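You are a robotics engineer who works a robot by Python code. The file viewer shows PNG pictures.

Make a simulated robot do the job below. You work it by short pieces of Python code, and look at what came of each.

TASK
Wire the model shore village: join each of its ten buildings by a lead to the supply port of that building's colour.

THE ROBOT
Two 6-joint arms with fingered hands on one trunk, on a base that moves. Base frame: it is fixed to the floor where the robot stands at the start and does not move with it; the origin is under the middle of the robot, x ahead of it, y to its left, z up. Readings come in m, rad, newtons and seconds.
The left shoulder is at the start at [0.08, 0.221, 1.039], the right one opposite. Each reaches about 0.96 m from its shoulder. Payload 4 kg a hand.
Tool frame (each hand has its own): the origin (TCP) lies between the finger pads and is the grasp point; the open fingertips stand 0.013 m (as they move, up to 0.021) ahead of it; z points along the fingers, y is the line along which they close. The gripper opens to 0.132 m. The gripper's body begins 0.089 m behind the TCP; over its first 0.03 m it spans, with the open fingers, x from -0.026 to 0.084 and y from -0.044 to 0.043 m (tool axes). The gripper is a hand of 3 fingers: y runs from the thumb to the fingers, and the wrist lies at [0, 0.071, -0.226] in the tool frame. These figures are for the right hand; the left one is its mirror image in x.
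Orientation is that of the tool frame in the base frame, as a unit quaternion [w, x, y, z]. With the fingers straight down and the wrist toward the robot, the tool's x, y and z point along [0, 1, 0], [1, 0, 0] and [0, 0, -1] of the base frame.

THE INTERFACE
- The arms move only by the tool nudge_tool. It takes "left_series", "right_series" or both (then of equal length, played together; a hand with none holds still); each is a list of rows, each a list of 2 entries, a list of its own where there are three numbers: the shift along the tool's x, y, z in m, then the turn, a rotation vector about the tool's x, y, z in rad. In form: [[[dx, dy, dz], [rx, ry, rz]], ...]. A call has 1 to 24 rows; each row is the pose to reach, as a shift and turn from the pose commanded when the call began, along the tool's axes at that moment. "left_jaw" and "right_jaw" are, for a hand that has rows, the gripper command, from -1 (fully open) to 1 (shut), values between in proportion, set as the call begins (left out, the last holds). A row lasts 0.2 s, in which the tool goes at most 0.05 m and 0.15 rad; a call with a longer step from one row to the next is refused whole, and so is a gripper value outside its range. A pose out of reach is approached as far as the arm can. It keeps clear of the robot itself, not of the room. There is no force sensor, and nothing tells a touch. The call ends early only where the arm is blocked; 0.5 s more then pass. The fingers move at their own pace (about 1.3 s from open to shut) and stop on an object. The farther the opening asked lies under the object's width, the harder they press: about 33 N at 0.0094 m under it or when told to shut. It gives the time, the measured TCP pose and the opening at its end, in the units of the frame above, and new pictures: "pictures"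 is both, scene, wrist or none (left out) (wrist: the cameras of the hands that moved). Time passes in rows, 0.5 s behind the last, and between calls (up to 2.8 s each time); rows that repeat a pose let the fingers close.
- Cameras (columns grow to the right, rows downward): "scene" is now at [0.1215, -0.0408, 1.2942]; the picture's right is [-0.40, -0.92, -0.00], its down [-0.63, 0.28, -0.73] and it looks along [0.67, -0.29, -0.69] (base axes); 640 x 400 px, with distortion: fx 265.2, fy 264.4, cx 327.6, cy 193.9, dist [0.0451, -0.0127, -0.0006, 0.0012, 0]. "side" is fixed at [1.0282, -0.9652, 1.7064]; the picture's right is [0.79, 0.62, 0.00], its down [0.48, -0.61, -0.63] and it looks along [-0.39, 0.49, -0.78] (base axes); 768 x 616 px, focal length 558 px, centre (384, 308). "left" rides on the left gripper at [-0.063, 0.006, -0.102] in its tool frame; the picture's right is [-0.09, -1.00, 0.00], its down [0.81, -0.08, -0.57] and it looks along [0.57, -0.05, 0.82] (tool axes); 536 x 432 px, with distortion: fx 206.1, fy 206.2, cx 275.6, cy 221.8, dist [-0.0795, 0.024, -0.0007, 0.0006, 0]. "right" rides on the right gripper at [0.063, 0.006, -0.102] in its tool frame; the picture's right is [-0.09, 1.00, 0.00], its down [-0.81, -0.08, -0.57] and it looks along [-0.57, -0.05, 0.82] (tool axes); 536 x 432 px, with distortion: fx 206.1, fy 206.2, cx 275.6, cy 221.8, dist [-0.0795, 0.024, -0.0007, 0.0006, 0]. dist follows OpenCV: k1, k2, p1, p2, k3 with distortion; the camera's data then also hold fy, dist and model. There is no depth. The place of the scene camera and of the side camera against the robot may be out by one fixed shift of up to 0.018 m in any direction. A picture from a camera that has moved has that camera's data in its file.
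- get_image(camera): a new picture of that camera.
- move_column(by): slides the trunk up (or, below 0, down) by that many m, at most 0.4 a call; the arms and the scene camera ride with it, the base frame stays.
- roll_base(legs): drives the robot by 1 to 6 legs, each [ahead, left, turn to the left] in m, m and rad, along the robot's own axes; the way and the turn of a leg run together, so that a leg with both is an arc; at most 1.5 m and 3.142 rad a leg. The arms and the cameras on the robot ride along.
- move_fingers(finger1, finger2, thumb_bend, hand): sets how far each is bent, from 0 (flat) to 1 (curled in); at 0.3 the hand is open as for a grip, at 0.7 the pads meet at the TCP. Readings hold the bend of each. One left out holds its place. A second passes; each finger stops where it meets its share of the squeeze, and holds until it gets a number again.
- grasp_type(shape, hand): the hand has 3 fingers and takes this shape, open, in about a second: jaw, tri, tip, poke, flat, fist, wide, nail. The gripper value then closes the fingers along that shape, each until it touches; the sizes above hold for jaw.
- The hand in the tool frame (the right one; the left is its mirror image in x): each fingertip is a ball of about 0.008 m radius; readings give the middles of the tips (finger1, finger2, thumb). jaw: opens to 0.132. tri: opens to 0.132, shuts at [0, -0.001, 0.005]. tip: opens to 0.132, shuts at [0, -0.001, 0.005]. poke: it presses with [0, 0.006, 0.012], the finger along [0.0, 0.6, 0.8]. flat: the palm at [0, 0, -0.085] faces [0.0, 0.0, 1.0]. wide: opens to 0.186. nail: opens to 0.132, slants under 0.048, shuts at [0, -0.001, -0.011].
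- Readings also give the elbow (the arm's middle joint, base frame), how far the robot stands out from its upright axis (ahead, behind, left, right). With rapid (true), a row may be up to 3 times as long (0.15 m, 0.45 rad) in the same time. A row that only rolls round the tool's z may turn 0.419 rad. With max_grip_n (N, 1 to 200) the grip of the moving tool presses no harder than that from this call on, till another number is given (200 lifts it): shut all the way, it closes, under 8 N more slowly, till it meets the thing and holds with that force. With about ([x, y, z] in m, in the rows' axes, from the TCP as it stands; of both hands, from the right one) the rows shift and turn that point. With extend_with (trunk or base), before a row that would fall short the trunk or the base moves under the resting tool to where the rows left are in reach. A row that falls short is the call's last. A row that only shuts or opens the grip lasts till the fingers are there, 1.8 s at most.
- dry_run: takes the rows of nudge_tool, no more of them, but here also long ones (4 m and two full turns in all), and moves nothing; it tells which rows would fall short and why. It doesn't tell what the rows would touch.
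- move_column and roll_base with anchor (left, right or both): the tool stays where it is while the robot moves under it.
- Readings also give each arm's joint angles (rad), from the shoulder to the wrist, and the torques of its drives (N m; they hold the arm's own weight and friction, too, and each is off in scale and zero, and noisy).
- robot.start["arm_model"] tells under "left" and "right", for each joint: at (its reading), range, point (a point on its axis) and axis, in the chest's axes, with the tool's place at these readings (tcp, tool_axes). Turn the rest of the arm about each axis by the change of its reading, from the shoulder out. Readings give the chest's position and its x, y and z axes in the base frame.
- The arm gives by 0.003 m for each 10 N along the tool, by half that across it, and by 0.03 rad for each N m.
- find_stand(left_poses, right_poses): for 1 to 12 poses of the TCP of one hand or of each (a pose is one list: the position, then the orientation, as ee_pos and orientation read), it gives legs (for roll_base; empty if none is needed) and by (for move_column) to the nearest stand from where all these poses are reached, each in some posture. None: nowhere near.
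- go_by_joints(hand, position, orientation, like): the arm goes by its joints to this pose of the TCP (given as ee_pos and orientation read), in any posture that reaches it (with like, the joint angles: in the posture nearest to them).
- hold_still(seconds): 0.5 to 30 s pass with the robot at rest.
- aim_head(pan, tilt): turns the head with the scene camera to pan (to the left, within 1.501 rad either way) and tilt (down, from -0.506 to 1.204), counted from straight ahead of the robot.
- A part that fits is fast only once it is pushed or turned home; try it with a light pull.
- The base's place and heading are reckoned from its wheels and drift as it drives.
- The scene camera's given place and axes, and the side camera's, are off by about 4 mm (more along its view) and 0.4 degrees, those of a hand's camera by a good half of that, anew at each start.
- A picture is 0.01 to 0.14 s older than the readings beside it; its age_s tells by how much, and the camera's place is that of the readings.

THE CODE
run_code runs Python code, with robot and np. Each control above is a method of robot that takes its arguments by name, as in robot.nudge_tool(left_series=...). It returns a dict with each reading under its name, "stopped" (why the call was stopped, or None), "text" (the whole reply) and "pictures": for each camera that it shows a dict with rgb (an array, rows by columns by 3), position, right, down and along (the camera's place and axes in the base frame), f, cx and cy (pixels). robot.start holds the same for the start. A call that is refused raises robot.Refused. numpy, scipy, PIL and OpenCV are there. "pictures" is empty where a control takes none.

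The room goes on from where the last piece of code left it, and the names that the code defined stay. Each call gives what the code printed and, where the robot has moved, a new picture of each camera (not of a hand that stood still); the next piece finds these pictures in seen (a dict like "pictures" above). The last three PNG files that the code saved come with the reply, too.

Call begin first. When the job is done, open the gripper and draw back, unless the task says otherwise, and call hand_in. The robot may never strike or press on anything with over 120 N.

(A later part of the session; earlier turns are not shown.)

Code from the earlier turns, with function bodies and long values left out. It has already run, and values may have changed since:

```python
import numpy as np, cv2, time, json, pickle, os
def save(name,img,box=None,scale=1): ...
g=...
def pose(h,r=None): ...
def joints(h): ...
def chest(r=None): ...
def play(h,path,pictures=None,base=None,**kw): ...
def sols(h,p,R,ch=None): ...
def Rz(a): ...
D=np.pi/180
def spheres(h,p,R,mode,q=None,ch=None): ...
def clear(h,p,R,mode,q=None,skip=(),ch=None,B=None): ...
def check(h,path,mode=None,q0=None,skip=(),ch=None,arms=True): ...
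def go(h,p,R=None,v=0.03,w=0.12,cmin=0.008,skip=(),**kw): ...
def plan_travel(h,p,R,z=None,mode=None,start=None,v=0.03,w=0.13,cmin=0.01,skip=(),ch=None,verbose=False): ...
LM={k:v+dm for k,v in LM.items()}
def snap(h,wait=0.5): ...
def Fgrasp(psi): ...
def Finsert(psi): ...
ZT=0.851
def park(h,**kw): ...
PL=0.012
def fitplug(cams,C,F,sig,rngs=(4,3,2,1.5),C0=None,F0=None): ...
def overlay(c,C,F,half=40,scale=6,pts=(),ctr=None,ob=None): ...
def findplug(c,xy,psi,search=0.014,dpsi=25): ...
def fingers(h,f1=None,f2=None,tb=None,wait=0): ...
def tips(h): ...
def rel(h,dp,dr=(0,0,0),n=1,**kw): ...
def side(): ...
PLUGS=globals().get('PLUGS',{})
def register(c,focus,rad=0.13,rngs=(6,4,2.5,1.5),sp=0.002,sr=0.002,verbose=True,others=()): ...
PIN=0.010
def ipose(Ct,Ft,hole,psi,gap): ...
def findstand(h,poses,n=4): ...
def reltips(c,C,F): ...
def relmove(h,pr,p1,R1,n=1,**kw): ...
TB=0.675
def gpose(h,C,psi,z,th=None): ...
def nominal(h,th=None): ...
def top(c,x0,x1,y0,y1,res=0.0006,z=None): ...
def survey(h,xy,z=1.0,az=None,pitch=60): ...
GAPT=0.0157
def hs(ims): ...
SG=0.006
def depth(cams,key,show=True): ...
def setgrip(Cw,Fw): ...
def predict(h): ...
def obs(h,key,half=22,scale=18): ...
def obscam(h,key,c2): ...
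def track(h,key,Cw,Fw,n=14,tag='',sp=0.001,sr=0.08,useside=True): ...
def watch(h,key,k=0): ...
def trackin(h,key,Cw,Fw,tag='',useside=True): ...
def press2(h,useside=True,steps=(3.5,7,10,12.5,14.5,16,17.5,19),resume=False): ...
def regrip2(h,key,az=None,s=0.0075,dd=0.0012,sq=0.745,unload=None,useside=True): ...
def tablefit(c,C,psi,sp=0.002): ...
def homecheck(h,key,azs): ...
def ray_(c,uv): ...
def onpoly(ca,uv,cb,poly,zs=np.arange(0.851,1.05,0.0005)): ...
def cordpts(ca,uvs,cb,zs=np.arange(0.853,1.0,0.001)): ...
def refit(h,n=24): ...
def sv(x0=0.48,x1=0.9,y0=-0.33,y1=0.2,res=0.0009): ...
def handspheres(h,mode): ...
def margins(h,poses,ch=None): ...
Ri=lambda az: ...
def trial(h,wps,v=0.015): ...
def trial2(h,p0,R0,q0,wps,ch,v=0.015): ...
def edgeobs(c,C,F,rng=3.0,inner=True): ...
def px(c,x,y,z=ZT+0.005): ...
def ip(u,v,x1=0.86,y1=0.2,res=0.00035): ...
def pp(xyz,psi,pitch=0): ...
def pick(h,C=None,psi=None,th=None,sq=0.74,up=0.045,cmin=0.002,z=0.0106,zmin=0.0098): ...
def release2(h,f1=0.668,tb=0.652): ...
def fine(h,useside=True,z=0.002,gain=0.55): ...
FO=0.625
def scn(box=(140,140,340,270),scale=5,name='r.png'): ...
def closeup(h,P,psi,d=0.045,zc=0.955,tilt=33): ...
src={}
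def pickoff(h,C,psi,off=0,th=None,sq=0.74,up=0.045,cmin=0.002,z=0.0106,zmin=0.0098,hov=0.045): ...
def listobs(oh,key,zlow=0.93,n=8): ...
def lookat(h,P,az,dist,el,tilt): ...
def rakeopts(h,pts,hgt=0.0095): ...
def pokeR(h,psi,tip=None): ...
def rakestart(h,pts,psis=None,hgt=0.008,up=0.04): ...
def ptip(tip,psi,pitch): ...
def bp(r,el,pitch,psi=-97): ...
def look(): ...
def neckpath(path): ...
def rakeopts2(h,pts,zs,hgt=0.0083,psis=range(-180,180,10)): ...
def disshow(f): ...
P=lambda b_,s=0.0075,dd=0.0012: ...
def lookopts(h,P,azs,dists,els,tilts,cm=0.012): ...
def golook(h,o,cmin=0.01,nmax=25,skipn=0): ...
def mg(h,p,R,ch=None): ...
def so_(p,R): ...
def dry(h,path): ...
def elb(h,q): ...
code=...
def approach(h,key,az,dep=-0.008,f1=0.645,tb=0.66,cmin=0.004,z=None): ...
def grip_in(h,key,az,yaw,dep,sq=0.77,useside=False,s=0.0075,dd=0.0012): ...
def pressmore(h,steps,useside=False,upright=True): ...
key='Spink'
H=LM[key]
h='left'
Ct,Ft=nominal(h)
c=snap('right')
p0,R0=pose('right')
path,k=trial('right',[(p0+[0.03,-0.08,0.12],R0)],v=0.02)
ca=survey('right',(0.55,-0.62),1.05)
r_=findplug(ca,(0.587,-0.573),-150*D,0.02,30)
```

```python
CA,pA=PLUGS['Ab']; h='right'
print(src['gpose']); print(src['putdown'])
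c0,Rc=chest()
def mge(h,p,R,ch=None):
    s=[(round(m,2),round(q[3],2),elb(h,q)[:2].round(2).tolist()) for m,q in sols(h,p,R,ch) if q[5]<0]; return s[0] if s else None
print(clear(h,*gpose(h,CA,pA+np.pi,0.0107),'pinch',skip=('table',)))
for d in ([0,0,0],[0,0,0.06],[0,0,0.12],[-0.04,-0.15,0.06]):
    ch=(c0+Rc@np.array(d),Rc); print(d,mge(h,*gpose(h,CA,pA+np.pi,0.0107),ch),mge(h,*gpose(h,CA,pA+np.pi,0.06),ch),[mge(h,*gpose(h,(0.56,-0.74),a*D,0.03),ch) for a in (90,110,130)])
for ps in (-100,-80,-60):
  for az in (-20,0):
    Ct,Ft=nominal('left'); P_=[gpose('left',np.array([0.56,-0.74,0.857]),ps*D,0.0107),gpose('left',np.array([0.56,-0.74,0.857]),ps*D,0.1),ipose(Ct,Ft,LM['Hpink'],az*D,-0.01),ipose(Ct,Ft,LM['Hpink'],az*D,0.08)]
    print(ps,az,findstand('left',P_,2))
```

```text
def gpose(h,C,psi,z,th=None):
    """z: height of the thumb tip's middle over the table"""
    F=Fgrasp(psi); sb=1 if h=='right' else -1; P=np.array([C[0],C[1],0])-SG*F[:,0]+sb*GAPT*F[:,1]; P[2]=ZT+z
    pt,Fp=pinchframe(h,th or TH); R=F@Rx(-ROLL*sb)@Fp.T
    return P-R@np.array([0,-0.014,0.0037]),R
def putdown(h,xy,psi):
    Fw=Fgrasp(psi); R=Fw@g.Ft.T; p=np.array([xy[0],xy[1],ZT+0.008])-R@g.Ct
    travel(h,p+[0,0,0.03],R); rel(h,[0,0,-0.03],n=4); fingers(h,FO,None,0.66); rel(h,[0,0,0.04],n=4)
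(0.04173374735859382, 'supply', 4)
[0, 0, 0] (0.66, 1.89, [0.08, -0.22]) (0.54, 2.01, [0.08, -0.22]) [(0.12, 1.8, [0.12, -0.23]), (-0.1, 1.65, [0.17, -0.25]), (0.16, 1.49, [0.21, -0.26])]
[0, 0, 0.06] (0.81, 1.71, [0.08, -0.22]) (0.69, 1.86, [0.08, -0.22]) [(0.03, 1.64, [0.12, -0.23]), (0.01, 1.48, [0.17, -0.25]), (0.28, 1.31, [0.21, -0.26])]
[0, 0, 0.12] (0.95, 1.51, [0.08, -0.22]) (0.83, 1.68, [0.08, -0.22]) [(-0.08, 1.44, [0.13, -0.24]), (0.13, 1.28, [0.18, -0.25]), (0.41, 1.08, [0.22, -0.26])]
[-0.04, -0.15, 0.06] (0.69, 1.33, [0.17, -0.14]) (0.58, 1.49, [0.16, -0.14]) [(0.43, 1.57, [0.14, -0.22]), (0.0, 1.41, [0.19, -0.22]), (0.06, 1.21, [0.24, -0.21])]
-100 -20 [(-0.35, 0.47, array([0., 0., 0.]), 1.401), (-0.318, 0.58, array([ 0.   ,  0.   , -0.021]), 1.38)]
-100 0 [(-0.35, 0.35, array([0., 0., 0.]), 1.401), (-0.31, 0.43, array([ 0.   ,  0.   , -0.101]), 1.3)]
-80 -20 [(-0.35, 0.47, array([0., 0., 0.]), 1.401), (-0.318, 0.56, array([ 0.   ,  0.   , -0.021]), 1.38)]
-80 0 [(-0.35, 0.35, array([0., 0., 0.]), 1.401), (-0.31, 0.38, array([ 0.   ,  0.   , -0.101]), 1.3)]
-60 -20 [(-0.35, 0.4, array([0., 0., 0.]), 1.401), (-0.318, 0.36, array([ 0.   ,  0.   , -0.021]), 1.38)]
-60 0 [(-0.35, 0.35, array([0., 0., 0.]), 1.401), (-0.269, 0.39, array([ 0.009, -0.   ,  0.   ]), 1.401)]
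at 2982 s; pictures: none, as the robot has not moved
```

```python
code='''
def pickrev(h,C,psi,sq=0.74,up=0.015,cmin=0.002,z=0.0106,zmin=0.0098,sh=0.0):
    sb=1 if h=='right' else -1; a=np.array([np.cos(psi),np.sin(psi),0])
    go(h,*gpose(h,C+sh*a,psi+np.pi,0.027),v=0.015,cmin=cmin); c=snap(h); b0=g.r[h+'_bend']
    C1,psi1,F,info=findplug(c,C,psi,0.004,6); print('near',C1,psi1/D,info['score']); psi=psi+0.5*((psi1-psi+np.pi)%(2*np.pi)-np.pi); C=0.3*C+0.7*C1; ims=[overlay(c,C1,F,40,5)]
    p,R=gpose(h,C+sh*a,psi+np.pi,z); relmove(h,c['pose'],p,R,n=3)
    for it in range(4):
        c=snap(h); C1,F1,sc=tablefit(c,C,psi,0.002 if h=='right' else 0.0007); F2=Rz(np.pi)@F1; C2=C1+sh*a
        t=reltips(c,C2,F2); hz=(c['pose'][1]@c['tips'][2]+c['pose'][0])[2]-ZT; b=g.r[h+'_bend']
        ea=t[1,0]+SG; eb=t[1,1]-sb*GAPT; ez=min(-t[1,2]-0.0044,hz-zmin); touch=abs(b[2]-TB)>0.0165 or abs(b[0]-b0[0])>0.012
        print('tips',(t*1000).round(1).tolist(),'sc %.0f'%sc,'hz %.1f'%(hz*1000),'err',round(ea*1000,1),round(eb*1000,1),round(ez*1000,1),b)
        if touch: save('p.png',hs(ims+[overlay(c,C1,F1,40,5)])); raise RuntimeError('thumb touches')
        if abs(ea)<0.002 and abs(eb)<0.0015 and ez<0.0007: break
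        if it<3: rel(h,-0.7*ea*F2[:,0]*[1,1,0]-0.7*eb*F2[:,1]*[1,1,0]-np.array([0,0,max(0,min(ez,0.001))]),n=2)
    ims.append(overlay(c,C1,F1,40,5))
    if ez>0.0025: save('p.png',hs(ims)); raise RuntimeError('tips stay too high')
    fingers(h,sq,None,None,wait=0.5); print('bend',g.r[h+'_bend']); p0,R0=pose(h); g.Ct,g.Ft=R0.T@(C1-p0),R0.T@F1; rel(h,[0,0,up],n=4); g.h=h
    c=snap(h); ims.append(overlay(c,*predict(h),40,5)); tp=tips(h); g.gap=1000*np.linalg.norm(tp[0]-tp[2]); print('gap %.1f'%g.gap); save('p.png',hs(ims))
'''
open('/workdir/lib37.py','w').write(code); exec(code)
fingers(h,FO,None,TB)
path,k=plan_travel(h,*gpose(h,CA,pA+np.pi,0.045),cmin=0.015); print(k if path else k[:3], dry(h,path)[:50]); play(h,path)
c=snap(h); C,psi,F,info=findplug(c,CA,pA,0.006,8); print(C,psi/D,info['score']); PLUGS['Ab']=(C,psi)
Fg=Fgrasp(psi+np.pi); th_=C-SG*Fg[:,0]+GAPT*Fg[:,1]; f1_=C-0.0*Fg[:,0]-0.021*Fg[:,1]; print(th_,f1_)
save('v1.png',top(c,0.54,0.66,-0.66,-0.50,0.00016,ZT+0.003)); save('v2.png',overlay(c,C,F,70,5,pts=[th_*[1,1,0]+[0,0,ZT+0.003],f1_*[1,1,0]+[0,0,ZT+0.003]]))
for a in (65,75,85): print(a,[mge(h,*gpose(h,xy,a*D,0.02)) for xy in ((0.56,-0.72),(0.54,-0.72),(0.58,-0.76))])
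```

```text
{'m': 0.116, 'c': (0.0368, 'table', 14), 'a': 0.282, 'q': array([-0.4705, -0.089 ,  0.    ,  1.9721, -0.5897, -1.4264, -1.1987])} right hand would fall short: row 24 (row 24: joint
[ 0.5857 -0.5704  0.857 ] -144.85058790795918 112.50662231445312
[ 0.5898 -0.5867  0.857 ] [ 0.5736 -0.5532  0.857 ]
65 [(0.62, 1.95, [0.06, -0.22]), (0.57, 1.99, [0.05, -0.21]), (0.57, 1.86, [0.1, -0.22])]
75 [(0.44, 1.9, [0.08, -0.22]), (0.42, 1.94, [0.07, -0.22]), (0.36, 1.8, [0.12, -0.23])]
85 [(0.24, 1.83, [0.1, -0.23]), (0.22, 1.89, [0.09, -0.22]), (0.17, 1.73, [0.14, -0.24])]
at 2991 s; pictures: scene, right, side, v1.png, v2.png
```

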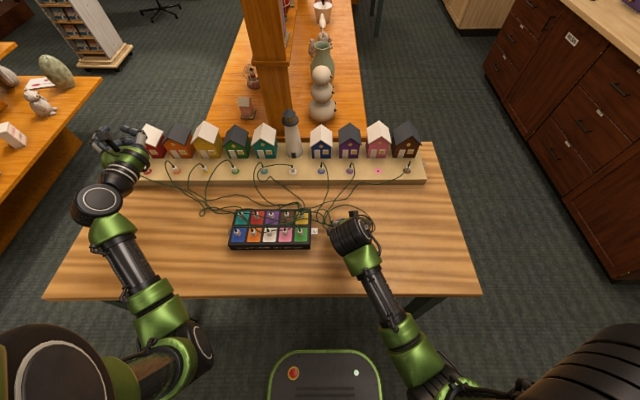

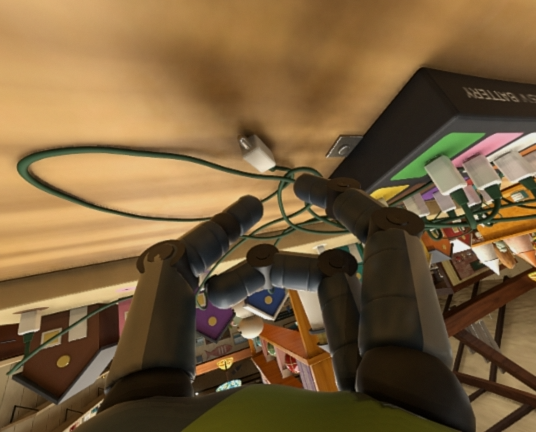

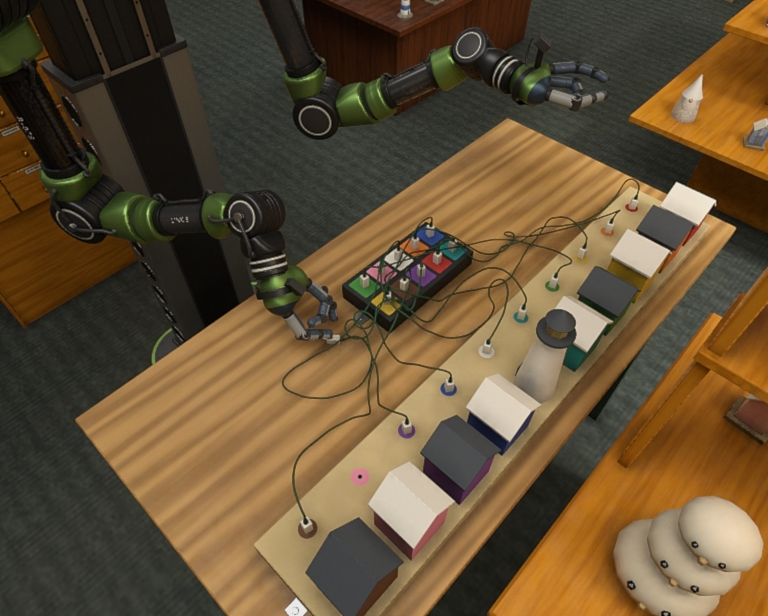

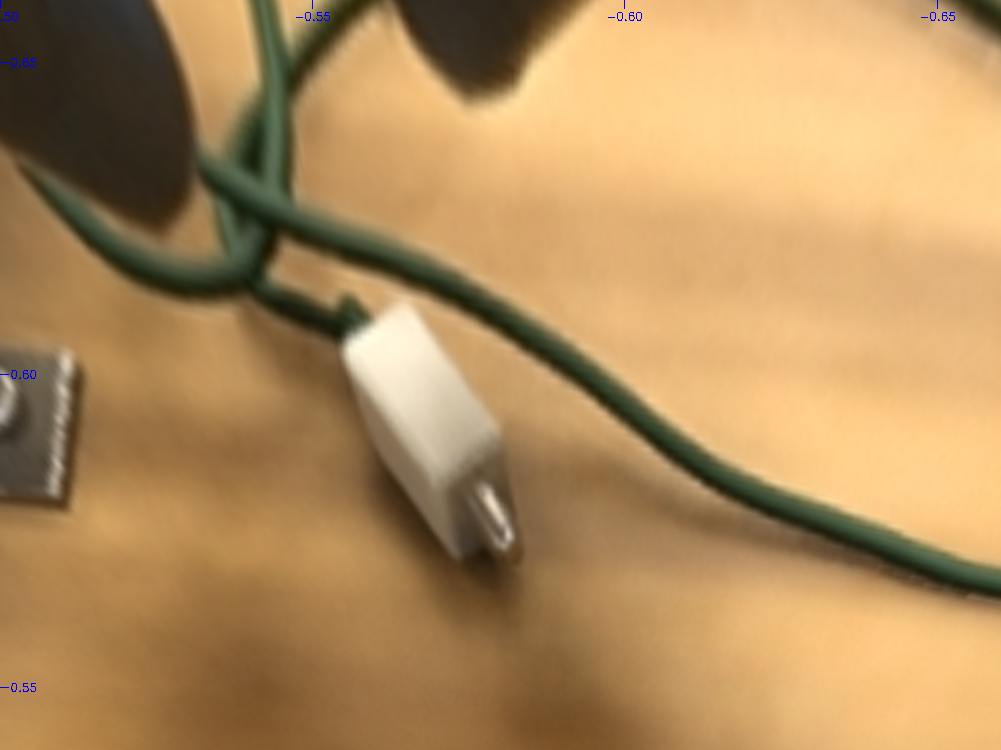

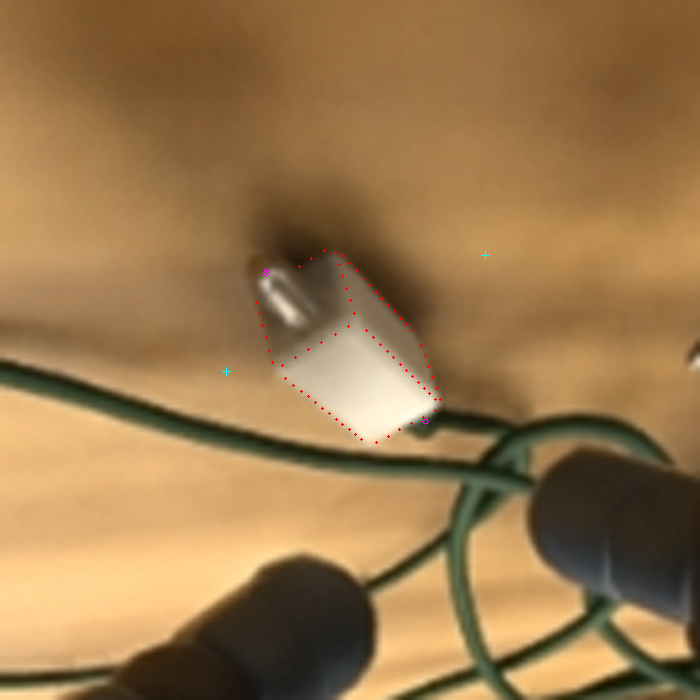

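```python
pickrev(h,*PLUGS['Ab'],sh=0.0015,up=0.012)
```

```text
near [ 0.5846 -0.5708  0.857 ] -145.01697144179343 135.04869079589844
tips [[0.4, -19.5, -5.9], [-6.1, 16.1, -5.8]] sc 37 hz 11.8 err -0.1 0.4 1.4 [0.62, 1.0, 0.67]
tips [[0.3, -20.1, -4.8], [-8.3, 17.1, -6.0]] sc 40 hz 11.9 err -2.3 1.4 1.6 [0.62, 1.0, 0.66]
tips [[1.8, -20.2, -5.2], [-5.5, 16.5, -5.4]] sc 38 hz 11.5 err 0.5 0.8 1.0 [0.62, 1.0, 0.67]
tips [[-1.3, -19.7, -6.8], [-7.8, 16.1, -5.9]] sc 36 hz 12.2 err -1.8 0.4 1.5 [0.62, 1.0, 0.68]
bend [0.74, 1.0, 0.62]
gap 25.6
at 3002 s; pictures: scene, right, side, p.png
```

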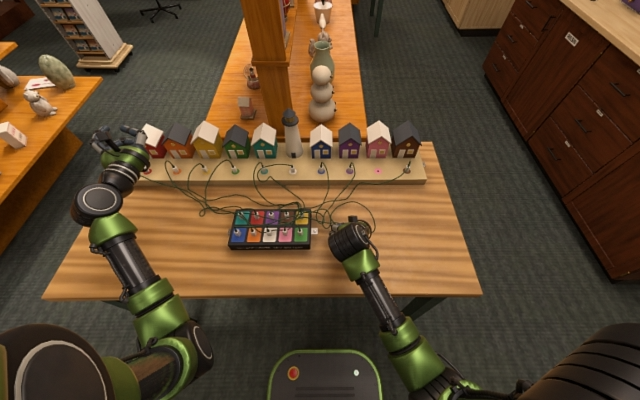

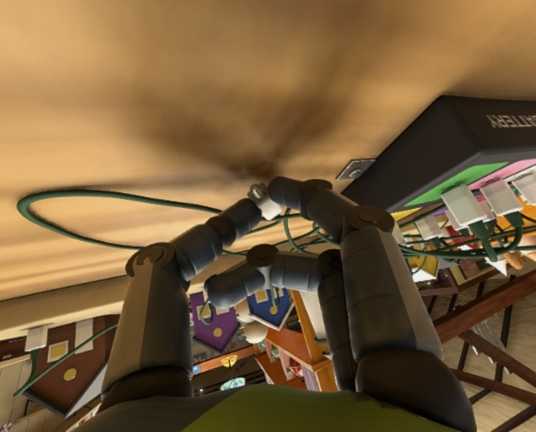

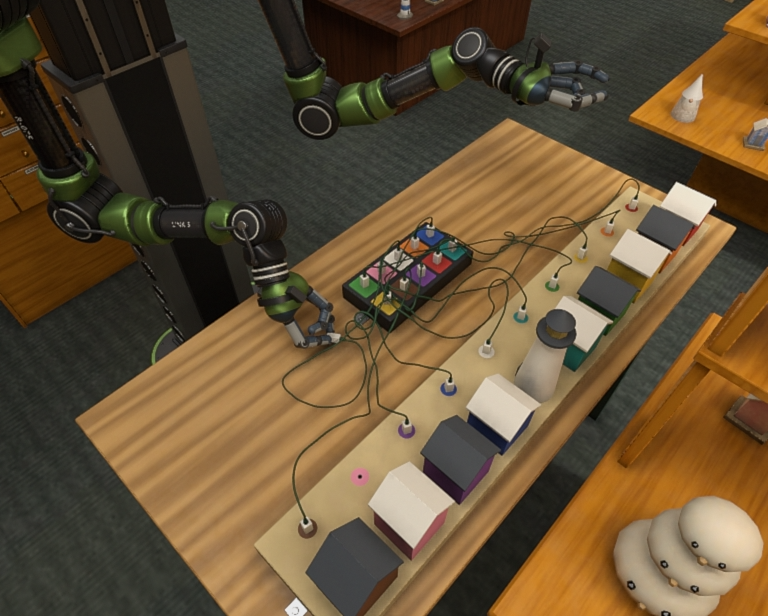

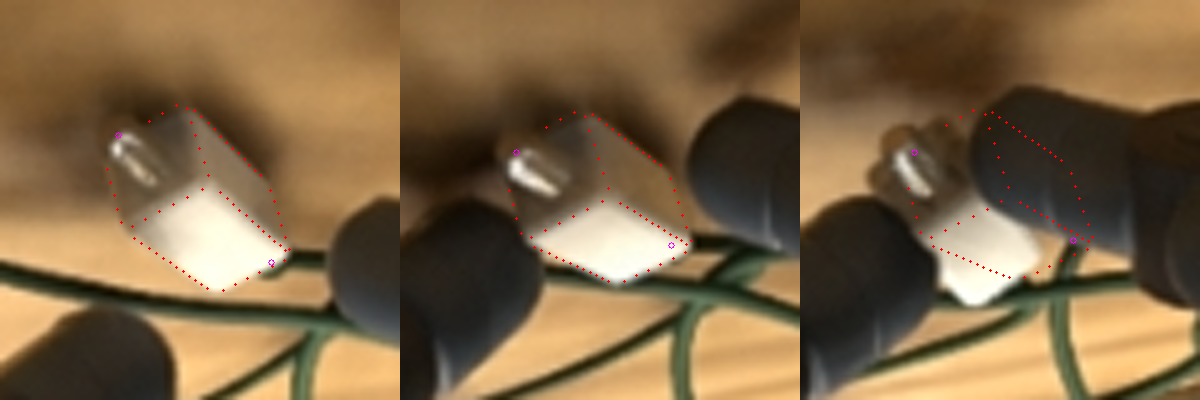

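```python
fingers(h,0.775,None,0.64,wait=0.6); tp=tips(h); print(g.r[h+'_bend'],1000*np.linalg.norm(tp[0]-tp[2]))
rel(h,[-0.012,-0.012,0.004],n=3)
c=snap(h); save('v1.png',c['rgb'],box=(200,140,330,260),scale=7); save('v2.png',side()['rgb'],box=(270,280,400,420),scale=7)
```

```text
[0.79, 1.0, 0.63] 19.8020200989697
at 3006 s; pictures: scene, right, side, v1.png, v2.png
```

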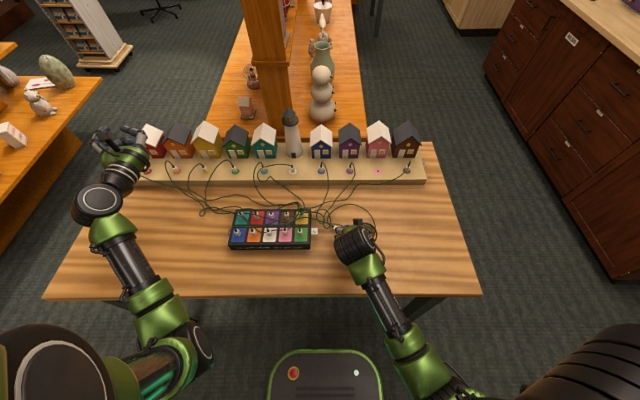

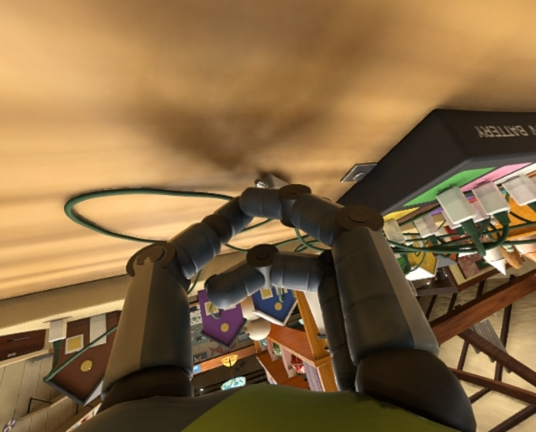

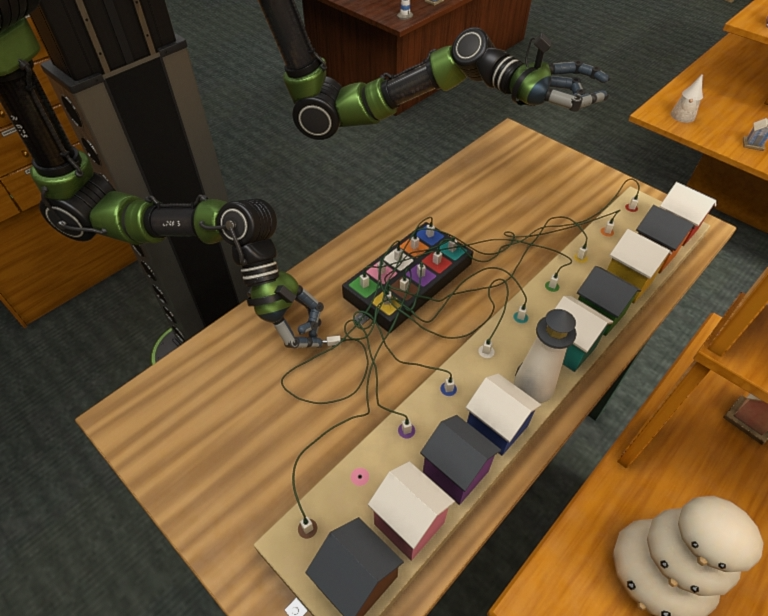

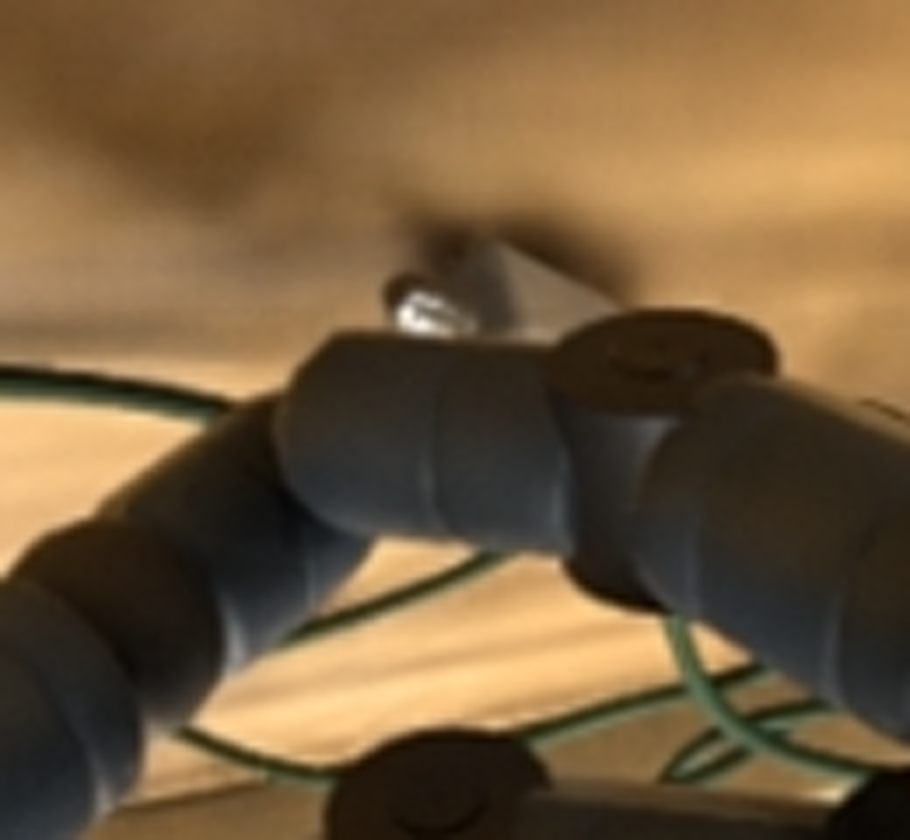

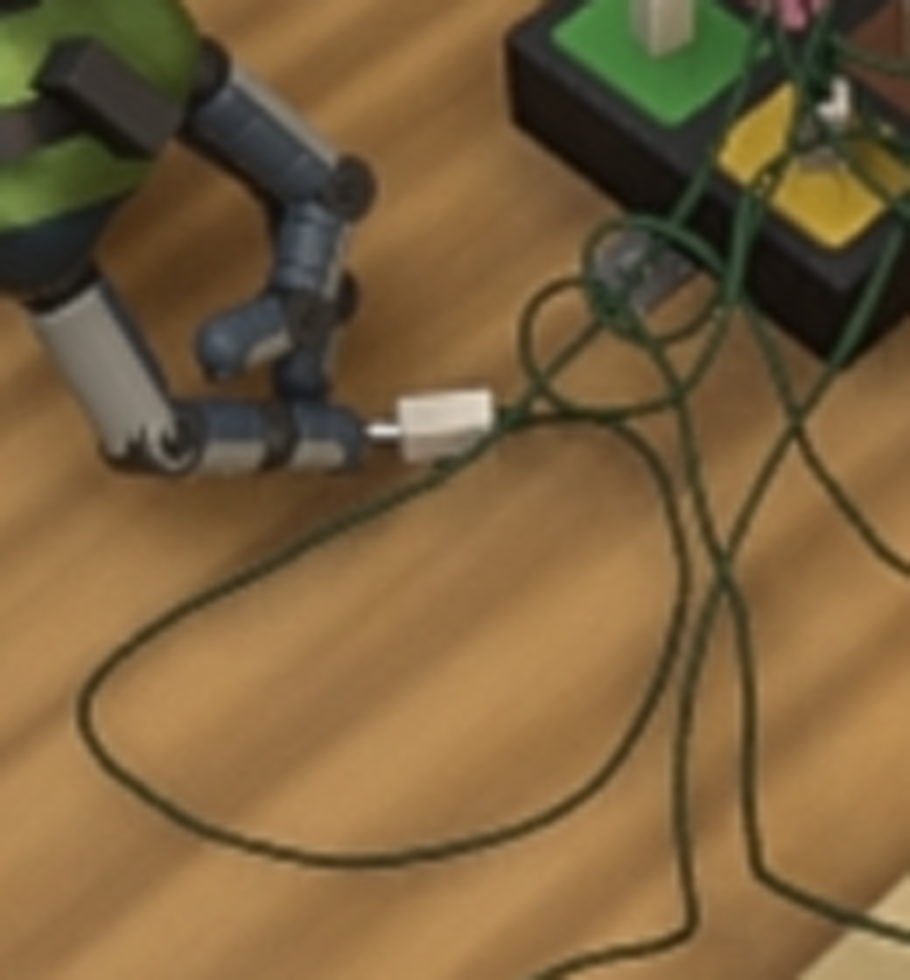

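```python
rel(h,[0,0,0.02],n=3); fingers(h,FO,None,TB)
go(h,*gpose(h,CA,pA+np.pi,0.045),v=0.015)
c=snap(h); C,psi,F,info=findplug(c,CA,pA,0.015,25); print(C,psi/D,info['score']); PLUGS['Ab']=(C,psi)
Fg=Fgrasp(psi+np.pi); th_=C-SG*Fg[:,0]+GAPT*Fg[:,1]; f1_=C-0.0*Fg[:,0]-0.021*Fg[:,1]; print(th_,f1_)
save('v2.png',overlay(c,C,F,70,5,pts=[th_*[1,1,0]+[0,0,ZT+0.003],f1_*[1,1,0]+[0,0,ZT+0.003]]))
save('v1.png',top(side(),0.54,0.66,-0.66,-0.50,0.00016,ZT+0.006))
```

```text
[ 0.5903 -0.572   0.857 ] -135.39724632050596 108.56534576416016
[ 0.597  -0.5874  0.857 ] [ 0.5755 -0.5571  0.857 ]
at 3009 s; pictures: scene, right, side, v2.png, v1.png
```

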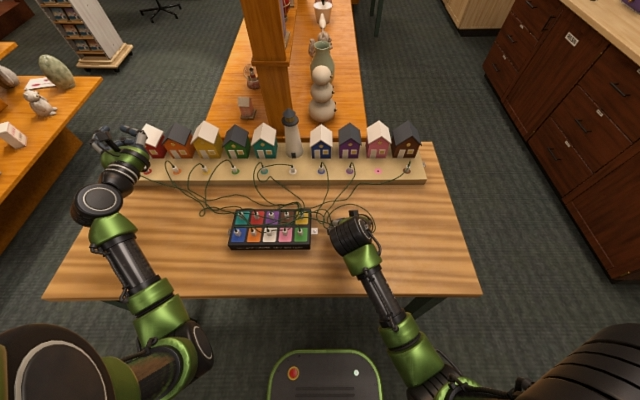

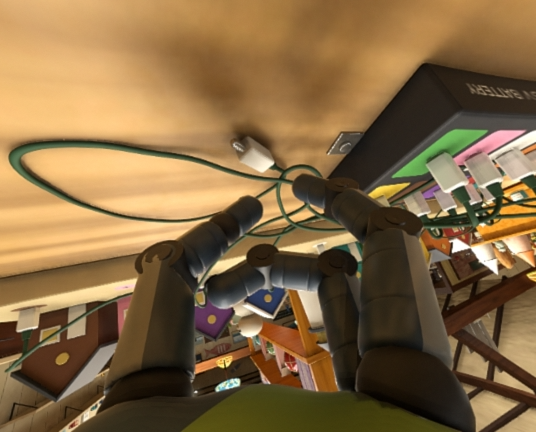

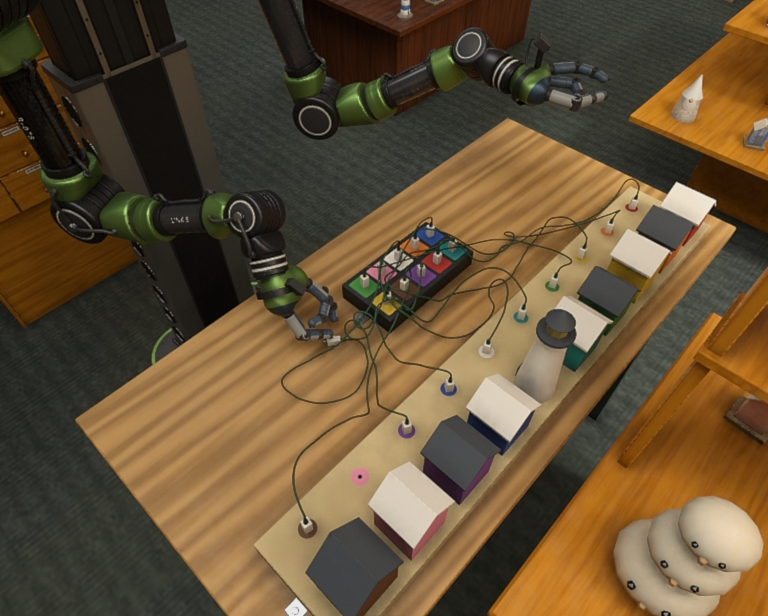

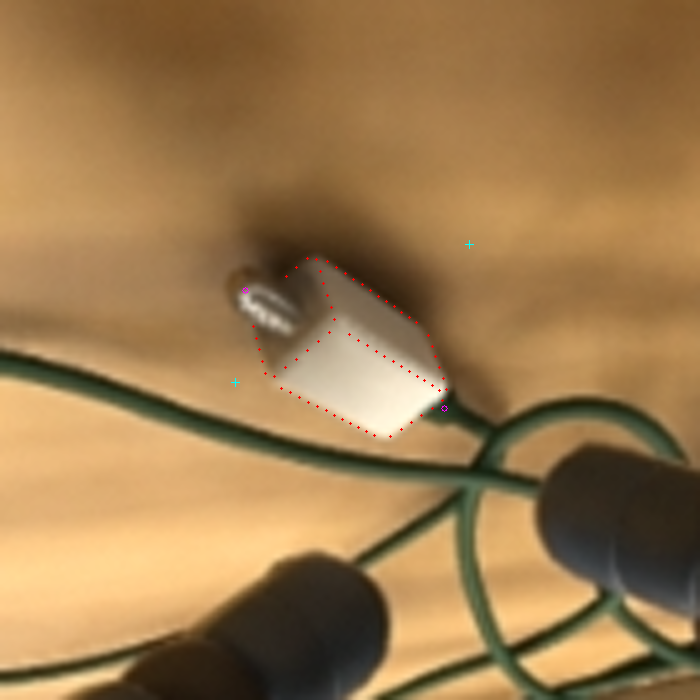

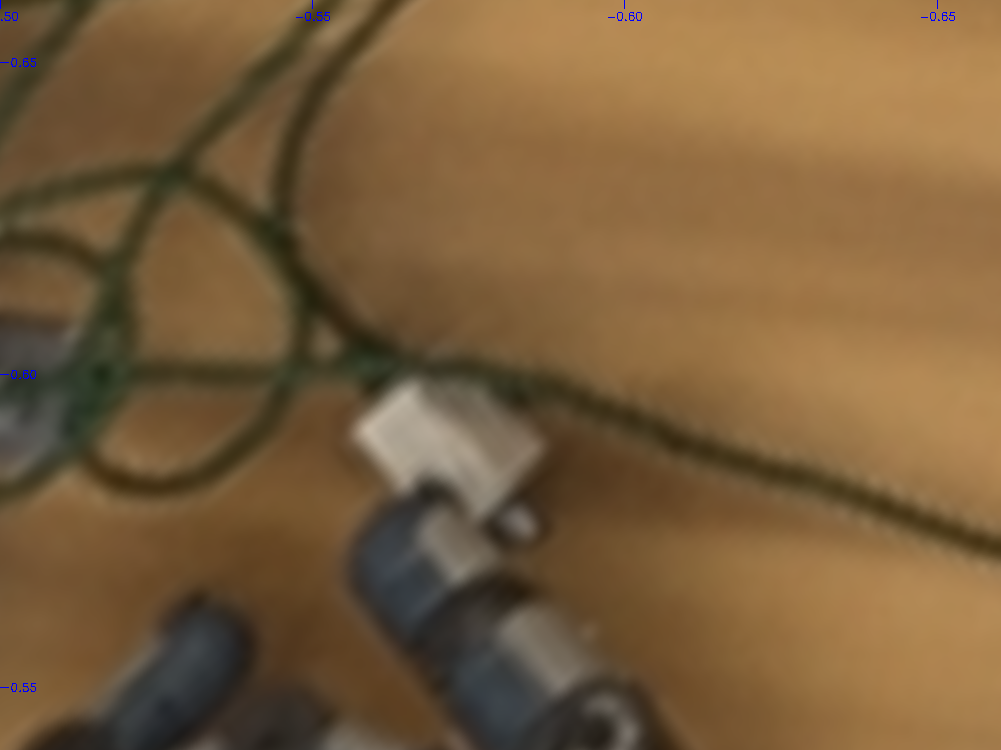

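```python
def slidein(h,C,psi,back=0.022,sh=-0.003,z=0.0108):
    sb=1 if h=='right' else -1; a=np.array([np.cos(psi),np.sin(psi),0])
    go(h,*gpose(h,C+back*a,psi+np.pi,0.027),v=0.015,cmin=0.002); c=snap(h)
    C1,psi1,F,info=findplug(c,C,psi,0.004,6); print('near',C1,psi1/D,info['score']); psi=psi+0.5*((psi1-psi+np.pi)%(2*np.pi)-np.pi); C=0.3*C+0.7*C1
    relmove(h,c['pose'],*gpose(h,C+back*a,psi+np.pi,z),n=3); ims=[]
    for tgt in (back,back*0.5,sh,sh,sh):
        c=snap(h); C1,F1,sc=tablefit(c,C,psi,0.002); F2=Rz(np.pi)@F1; t=reltips(c,C1+tgt*a,F2); hz=(c['pose'][1]@c['tips'][2]+c['pose'][0])[2]-ZT
        ea=t[1,0]+SG; eb=t[1,1]-sb*GAPT; ez=min(-t[1,2]-0.0044,hz-0.0098); print('tips',(t*1000).round(1).tolist(),'sc %.0f'%sc,'hz %.1f'%(hz*1000),'err',round(ea*1000,1),round(eb*1000,1),round(ez*1000,1),g.r[h+'_bend'])
        ims.append(overlay(c,C1,F1,45,4))
        if tgt==sh and abs(ea)<0.002 and abs(eb)<0.0015 and ez<0.0007: break
        rel(h,-(1 if abs(ea)>0.005 else 0.7)*ea*F2[:,0]*[1,1,0]-0.7*eb*F2[:,1]*[1,1,0]-np.array([0,0,max(0,min(ez,0.001))]),n=3)
    g.C1,g.F1=C1,F1; save('p.png',hs(ims))
slidein(h,*PLUGS['Ab'])
```

```text
near [ 0.5913 -0.5727  0.857 ] -136.16132806249286 144.2613067626953
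tips [[0.8, -21.7, -4.2], [-4.5, 14.7, -4.6]] sc 32 hz 10.3 err 1.5 -1.0 0.2 [0.62, 1.0, 0.68]
tips [[-11.1, -20.7, -3.1], [-21.9, 20.9, -6.5]] sc 31 hz 12.5 err -15.9 5.2 2.1 [0.62, 1.0, 0.59]
tips [[-16.3, -20.2, -3.2], [-20.4, 13.9, -5.0]] sc 33 hz 11.1 err -14.4 -1.8 0.6 [0.62, 1.0, 0.69]
tips [[1.1, -25.3, -2.3], [-2.6, 6.9, -3.5]] sc 10 hz 9.7 err 3.4 -8.8 -0.9 [0.62, 1.0, 0.69]
tips [[3.6, -14.9, -3.1], [-3.4, 18.0, -4.6]] sc 18 hz 10.6 err 2.6 2.3 0.2 [0.61, 1.0, 0.71]
at 3020 s; pictures: scene, right, side, p.png
```

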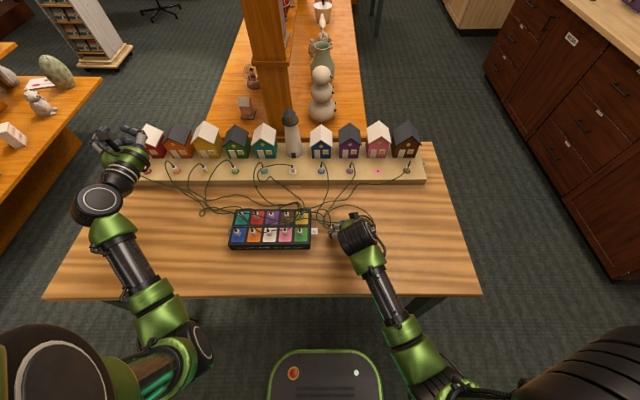

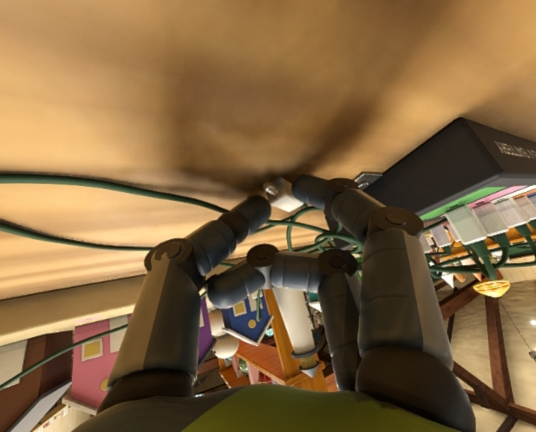

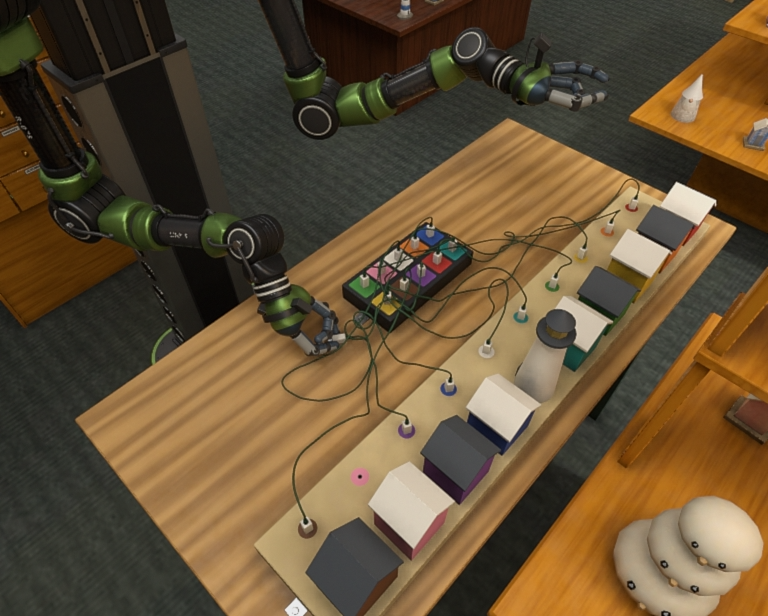

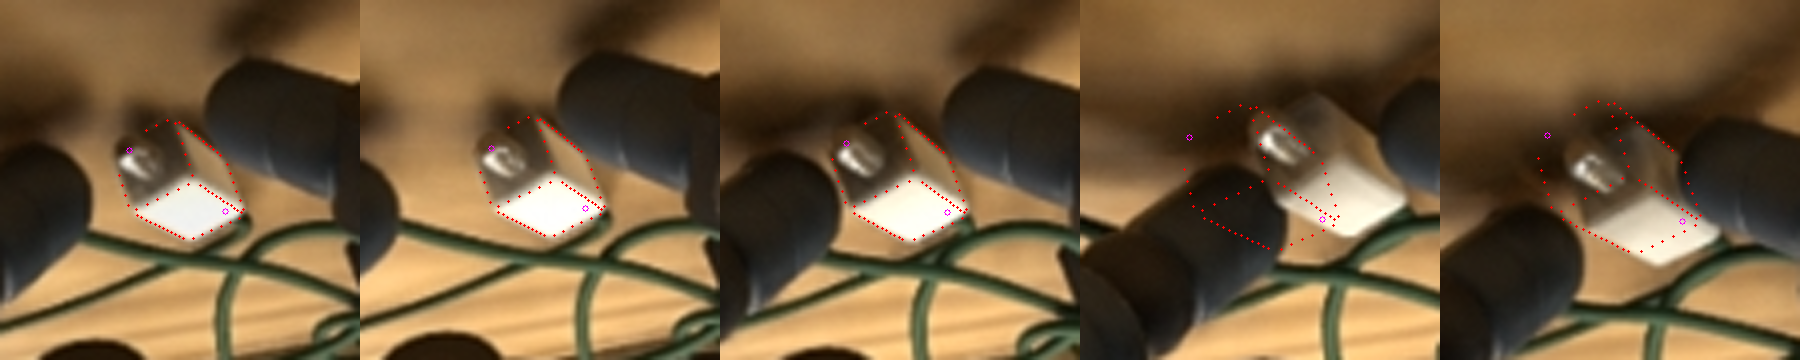

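```python
rel(h,[0,0,0.017],n=3); fingers(h,FO,None,TB-0.03); fingers(h,FO,None,TB); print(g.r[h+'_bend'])
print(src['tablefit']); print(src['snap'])
c=snap(h); C,psi,F,info=findplug(c,PLUGS['Ab'][0],PLUGS['Ab'][1],0.015,25); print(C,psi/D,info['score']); PLUGS['Ab']=(C,psi)
Fg=Fgrasp(psi+np.pi); th_=C-SG*Fg[:,0]+GAPT*Fg[:,1]; f1_=C-0.0*Fg[:,0]-0.021*Fg[:,1]; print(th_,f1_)
save('v2.png',overlay(c,C,F,70,5,pts=[th_*[1,1,0]+[0,0,ZT+0.003],f1_*[1,1,0]+[0,0,ZT+0.003]]))
p,R=pose(h); P,r=spheres(h,p,R,'pinch'); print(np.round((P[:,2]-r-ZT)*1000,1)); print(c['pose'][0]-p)
```

```text
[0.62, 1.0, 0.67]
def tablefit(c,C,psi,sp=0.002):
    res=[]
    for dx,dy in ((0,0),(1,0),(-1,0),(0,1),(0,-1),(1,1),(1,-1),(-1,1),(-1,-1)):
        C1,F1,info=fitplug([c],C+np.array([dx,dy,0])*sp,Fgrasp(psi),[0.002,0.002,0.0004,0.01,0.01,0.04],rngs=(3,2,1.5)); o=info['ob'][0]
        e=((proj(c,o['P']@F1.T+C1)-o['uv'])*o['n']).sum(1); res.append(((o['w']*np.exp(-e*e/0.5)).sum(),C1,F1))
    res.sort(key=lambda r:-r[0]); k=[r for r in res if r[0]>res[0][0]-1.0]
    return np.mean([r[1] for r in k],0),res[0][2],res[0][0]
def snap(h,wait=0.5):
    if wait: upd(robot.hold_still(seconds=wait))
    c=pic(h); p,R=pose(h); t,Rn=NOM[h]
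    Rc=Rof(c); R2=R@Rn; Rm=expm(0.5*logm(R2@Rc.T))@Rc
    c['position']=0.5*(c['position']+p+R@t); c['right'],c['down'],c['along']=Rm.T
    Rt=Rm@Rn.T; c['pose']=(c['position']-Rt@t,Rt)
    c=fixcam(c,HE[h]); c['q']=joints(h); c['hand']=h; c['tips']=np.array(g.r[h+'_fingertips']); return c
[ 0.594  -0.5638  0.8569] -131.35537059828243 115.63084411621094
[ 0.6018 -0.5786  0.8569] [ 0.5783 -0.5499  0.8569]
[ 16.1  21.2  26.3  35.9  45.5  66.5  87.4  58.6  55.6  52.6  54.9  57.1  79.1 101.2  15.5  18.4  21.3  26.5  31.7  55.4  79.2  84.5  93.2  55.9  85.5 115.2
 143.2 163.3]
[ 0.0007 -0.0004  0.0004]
at 3024 s; pictures: scene, right, side, v2.png
```

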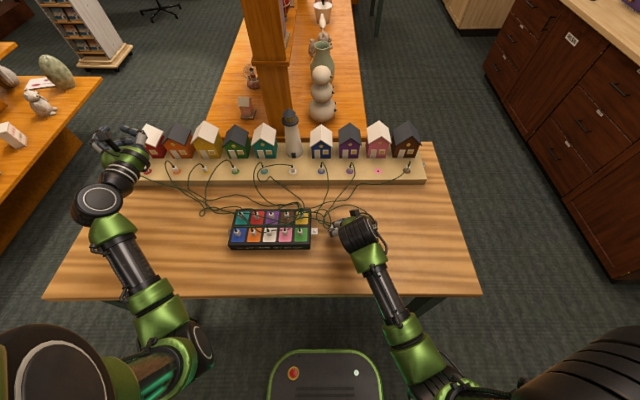

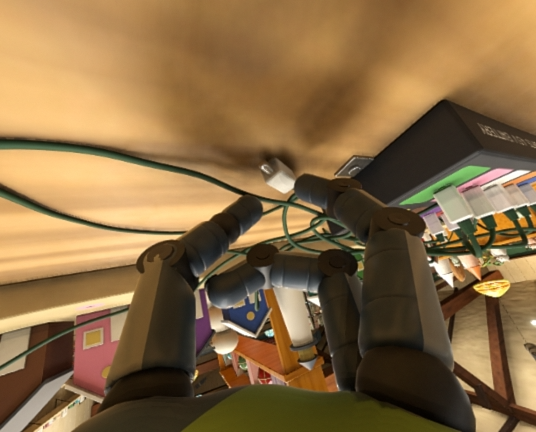

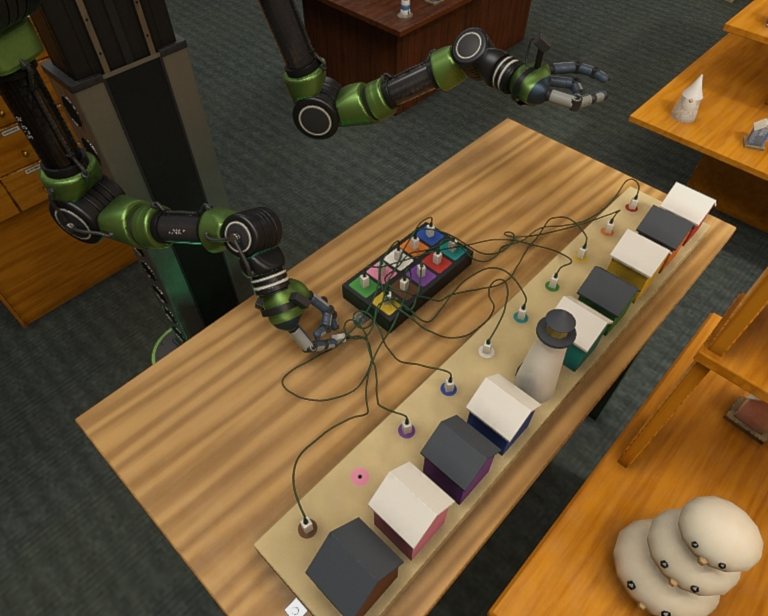

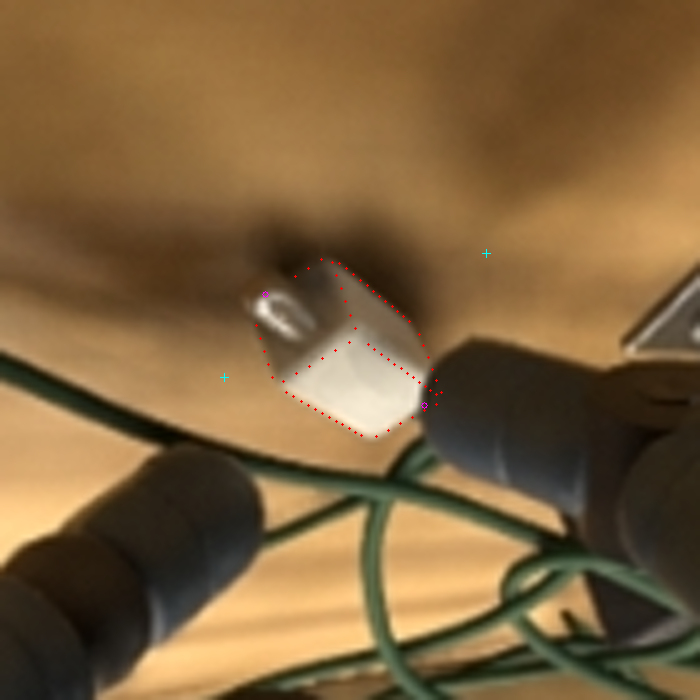

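```python
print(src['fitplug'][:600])
cs=[c]; a=np.array([np.cos(psi),np.sin(psi),0]); b=np.array([-a[1],a[0],0])
p0,R0=pose(h)
for d in (0.025*a+[0,0,0.012],0.02*a+0.045*b+[0,0,0.012],0.03*a-0.03*b+[0,0,0.045]):
    go(h,p0+d,R0,v=0.015); cs.append(snap(h))
for cc in (cs,cs[:3],cs[1:]):
    C1,F1,info=fitplug(cc,C,Fgrasp(psi),[0.004,0.004,0.004,0.1,0.1,0.1],rngs=(5,3,2,1.5)); print(C1, (C1[2]-ZT)*1000, F1[:,0].round(3),F1[:,2].round(3),np.arctan2(F1[1,0],F1[0,0])/D,info['rms'])
save('p.png',hs([overlay(c_,C1,F1,45,5) for c_ in cs]))
```

```text
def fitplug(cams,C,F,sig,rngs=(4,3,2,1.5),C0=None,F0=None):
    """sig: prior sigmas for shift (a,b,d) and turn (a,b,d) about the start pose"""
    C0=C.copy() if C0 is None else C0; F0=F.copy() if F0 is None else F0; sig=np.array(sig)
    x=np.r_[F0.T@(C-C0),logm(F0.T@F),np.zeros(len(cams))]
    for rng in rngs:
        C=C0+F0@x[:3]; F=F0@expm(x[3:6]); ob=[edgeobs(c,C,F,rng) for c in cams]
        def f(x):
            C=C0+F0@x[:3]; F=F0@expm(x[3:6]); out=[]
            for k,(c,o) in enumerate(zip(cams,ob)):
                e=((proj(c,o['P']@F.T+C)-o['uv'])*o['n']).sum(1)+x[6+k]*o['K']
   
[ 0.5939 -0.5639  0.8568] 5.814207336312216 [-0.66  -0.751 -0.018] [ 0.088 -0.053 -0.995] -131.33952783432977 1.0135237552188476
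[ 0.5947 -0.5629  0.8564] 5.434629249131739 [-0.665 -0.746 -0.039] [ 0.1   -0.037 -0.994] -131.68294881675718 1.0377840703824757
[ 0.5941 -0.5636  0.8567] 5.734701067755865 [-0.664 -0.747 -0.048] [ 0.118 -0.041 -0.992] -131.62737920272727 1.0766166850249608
at 3029 s; pictures: scene, right, side, p.png
```

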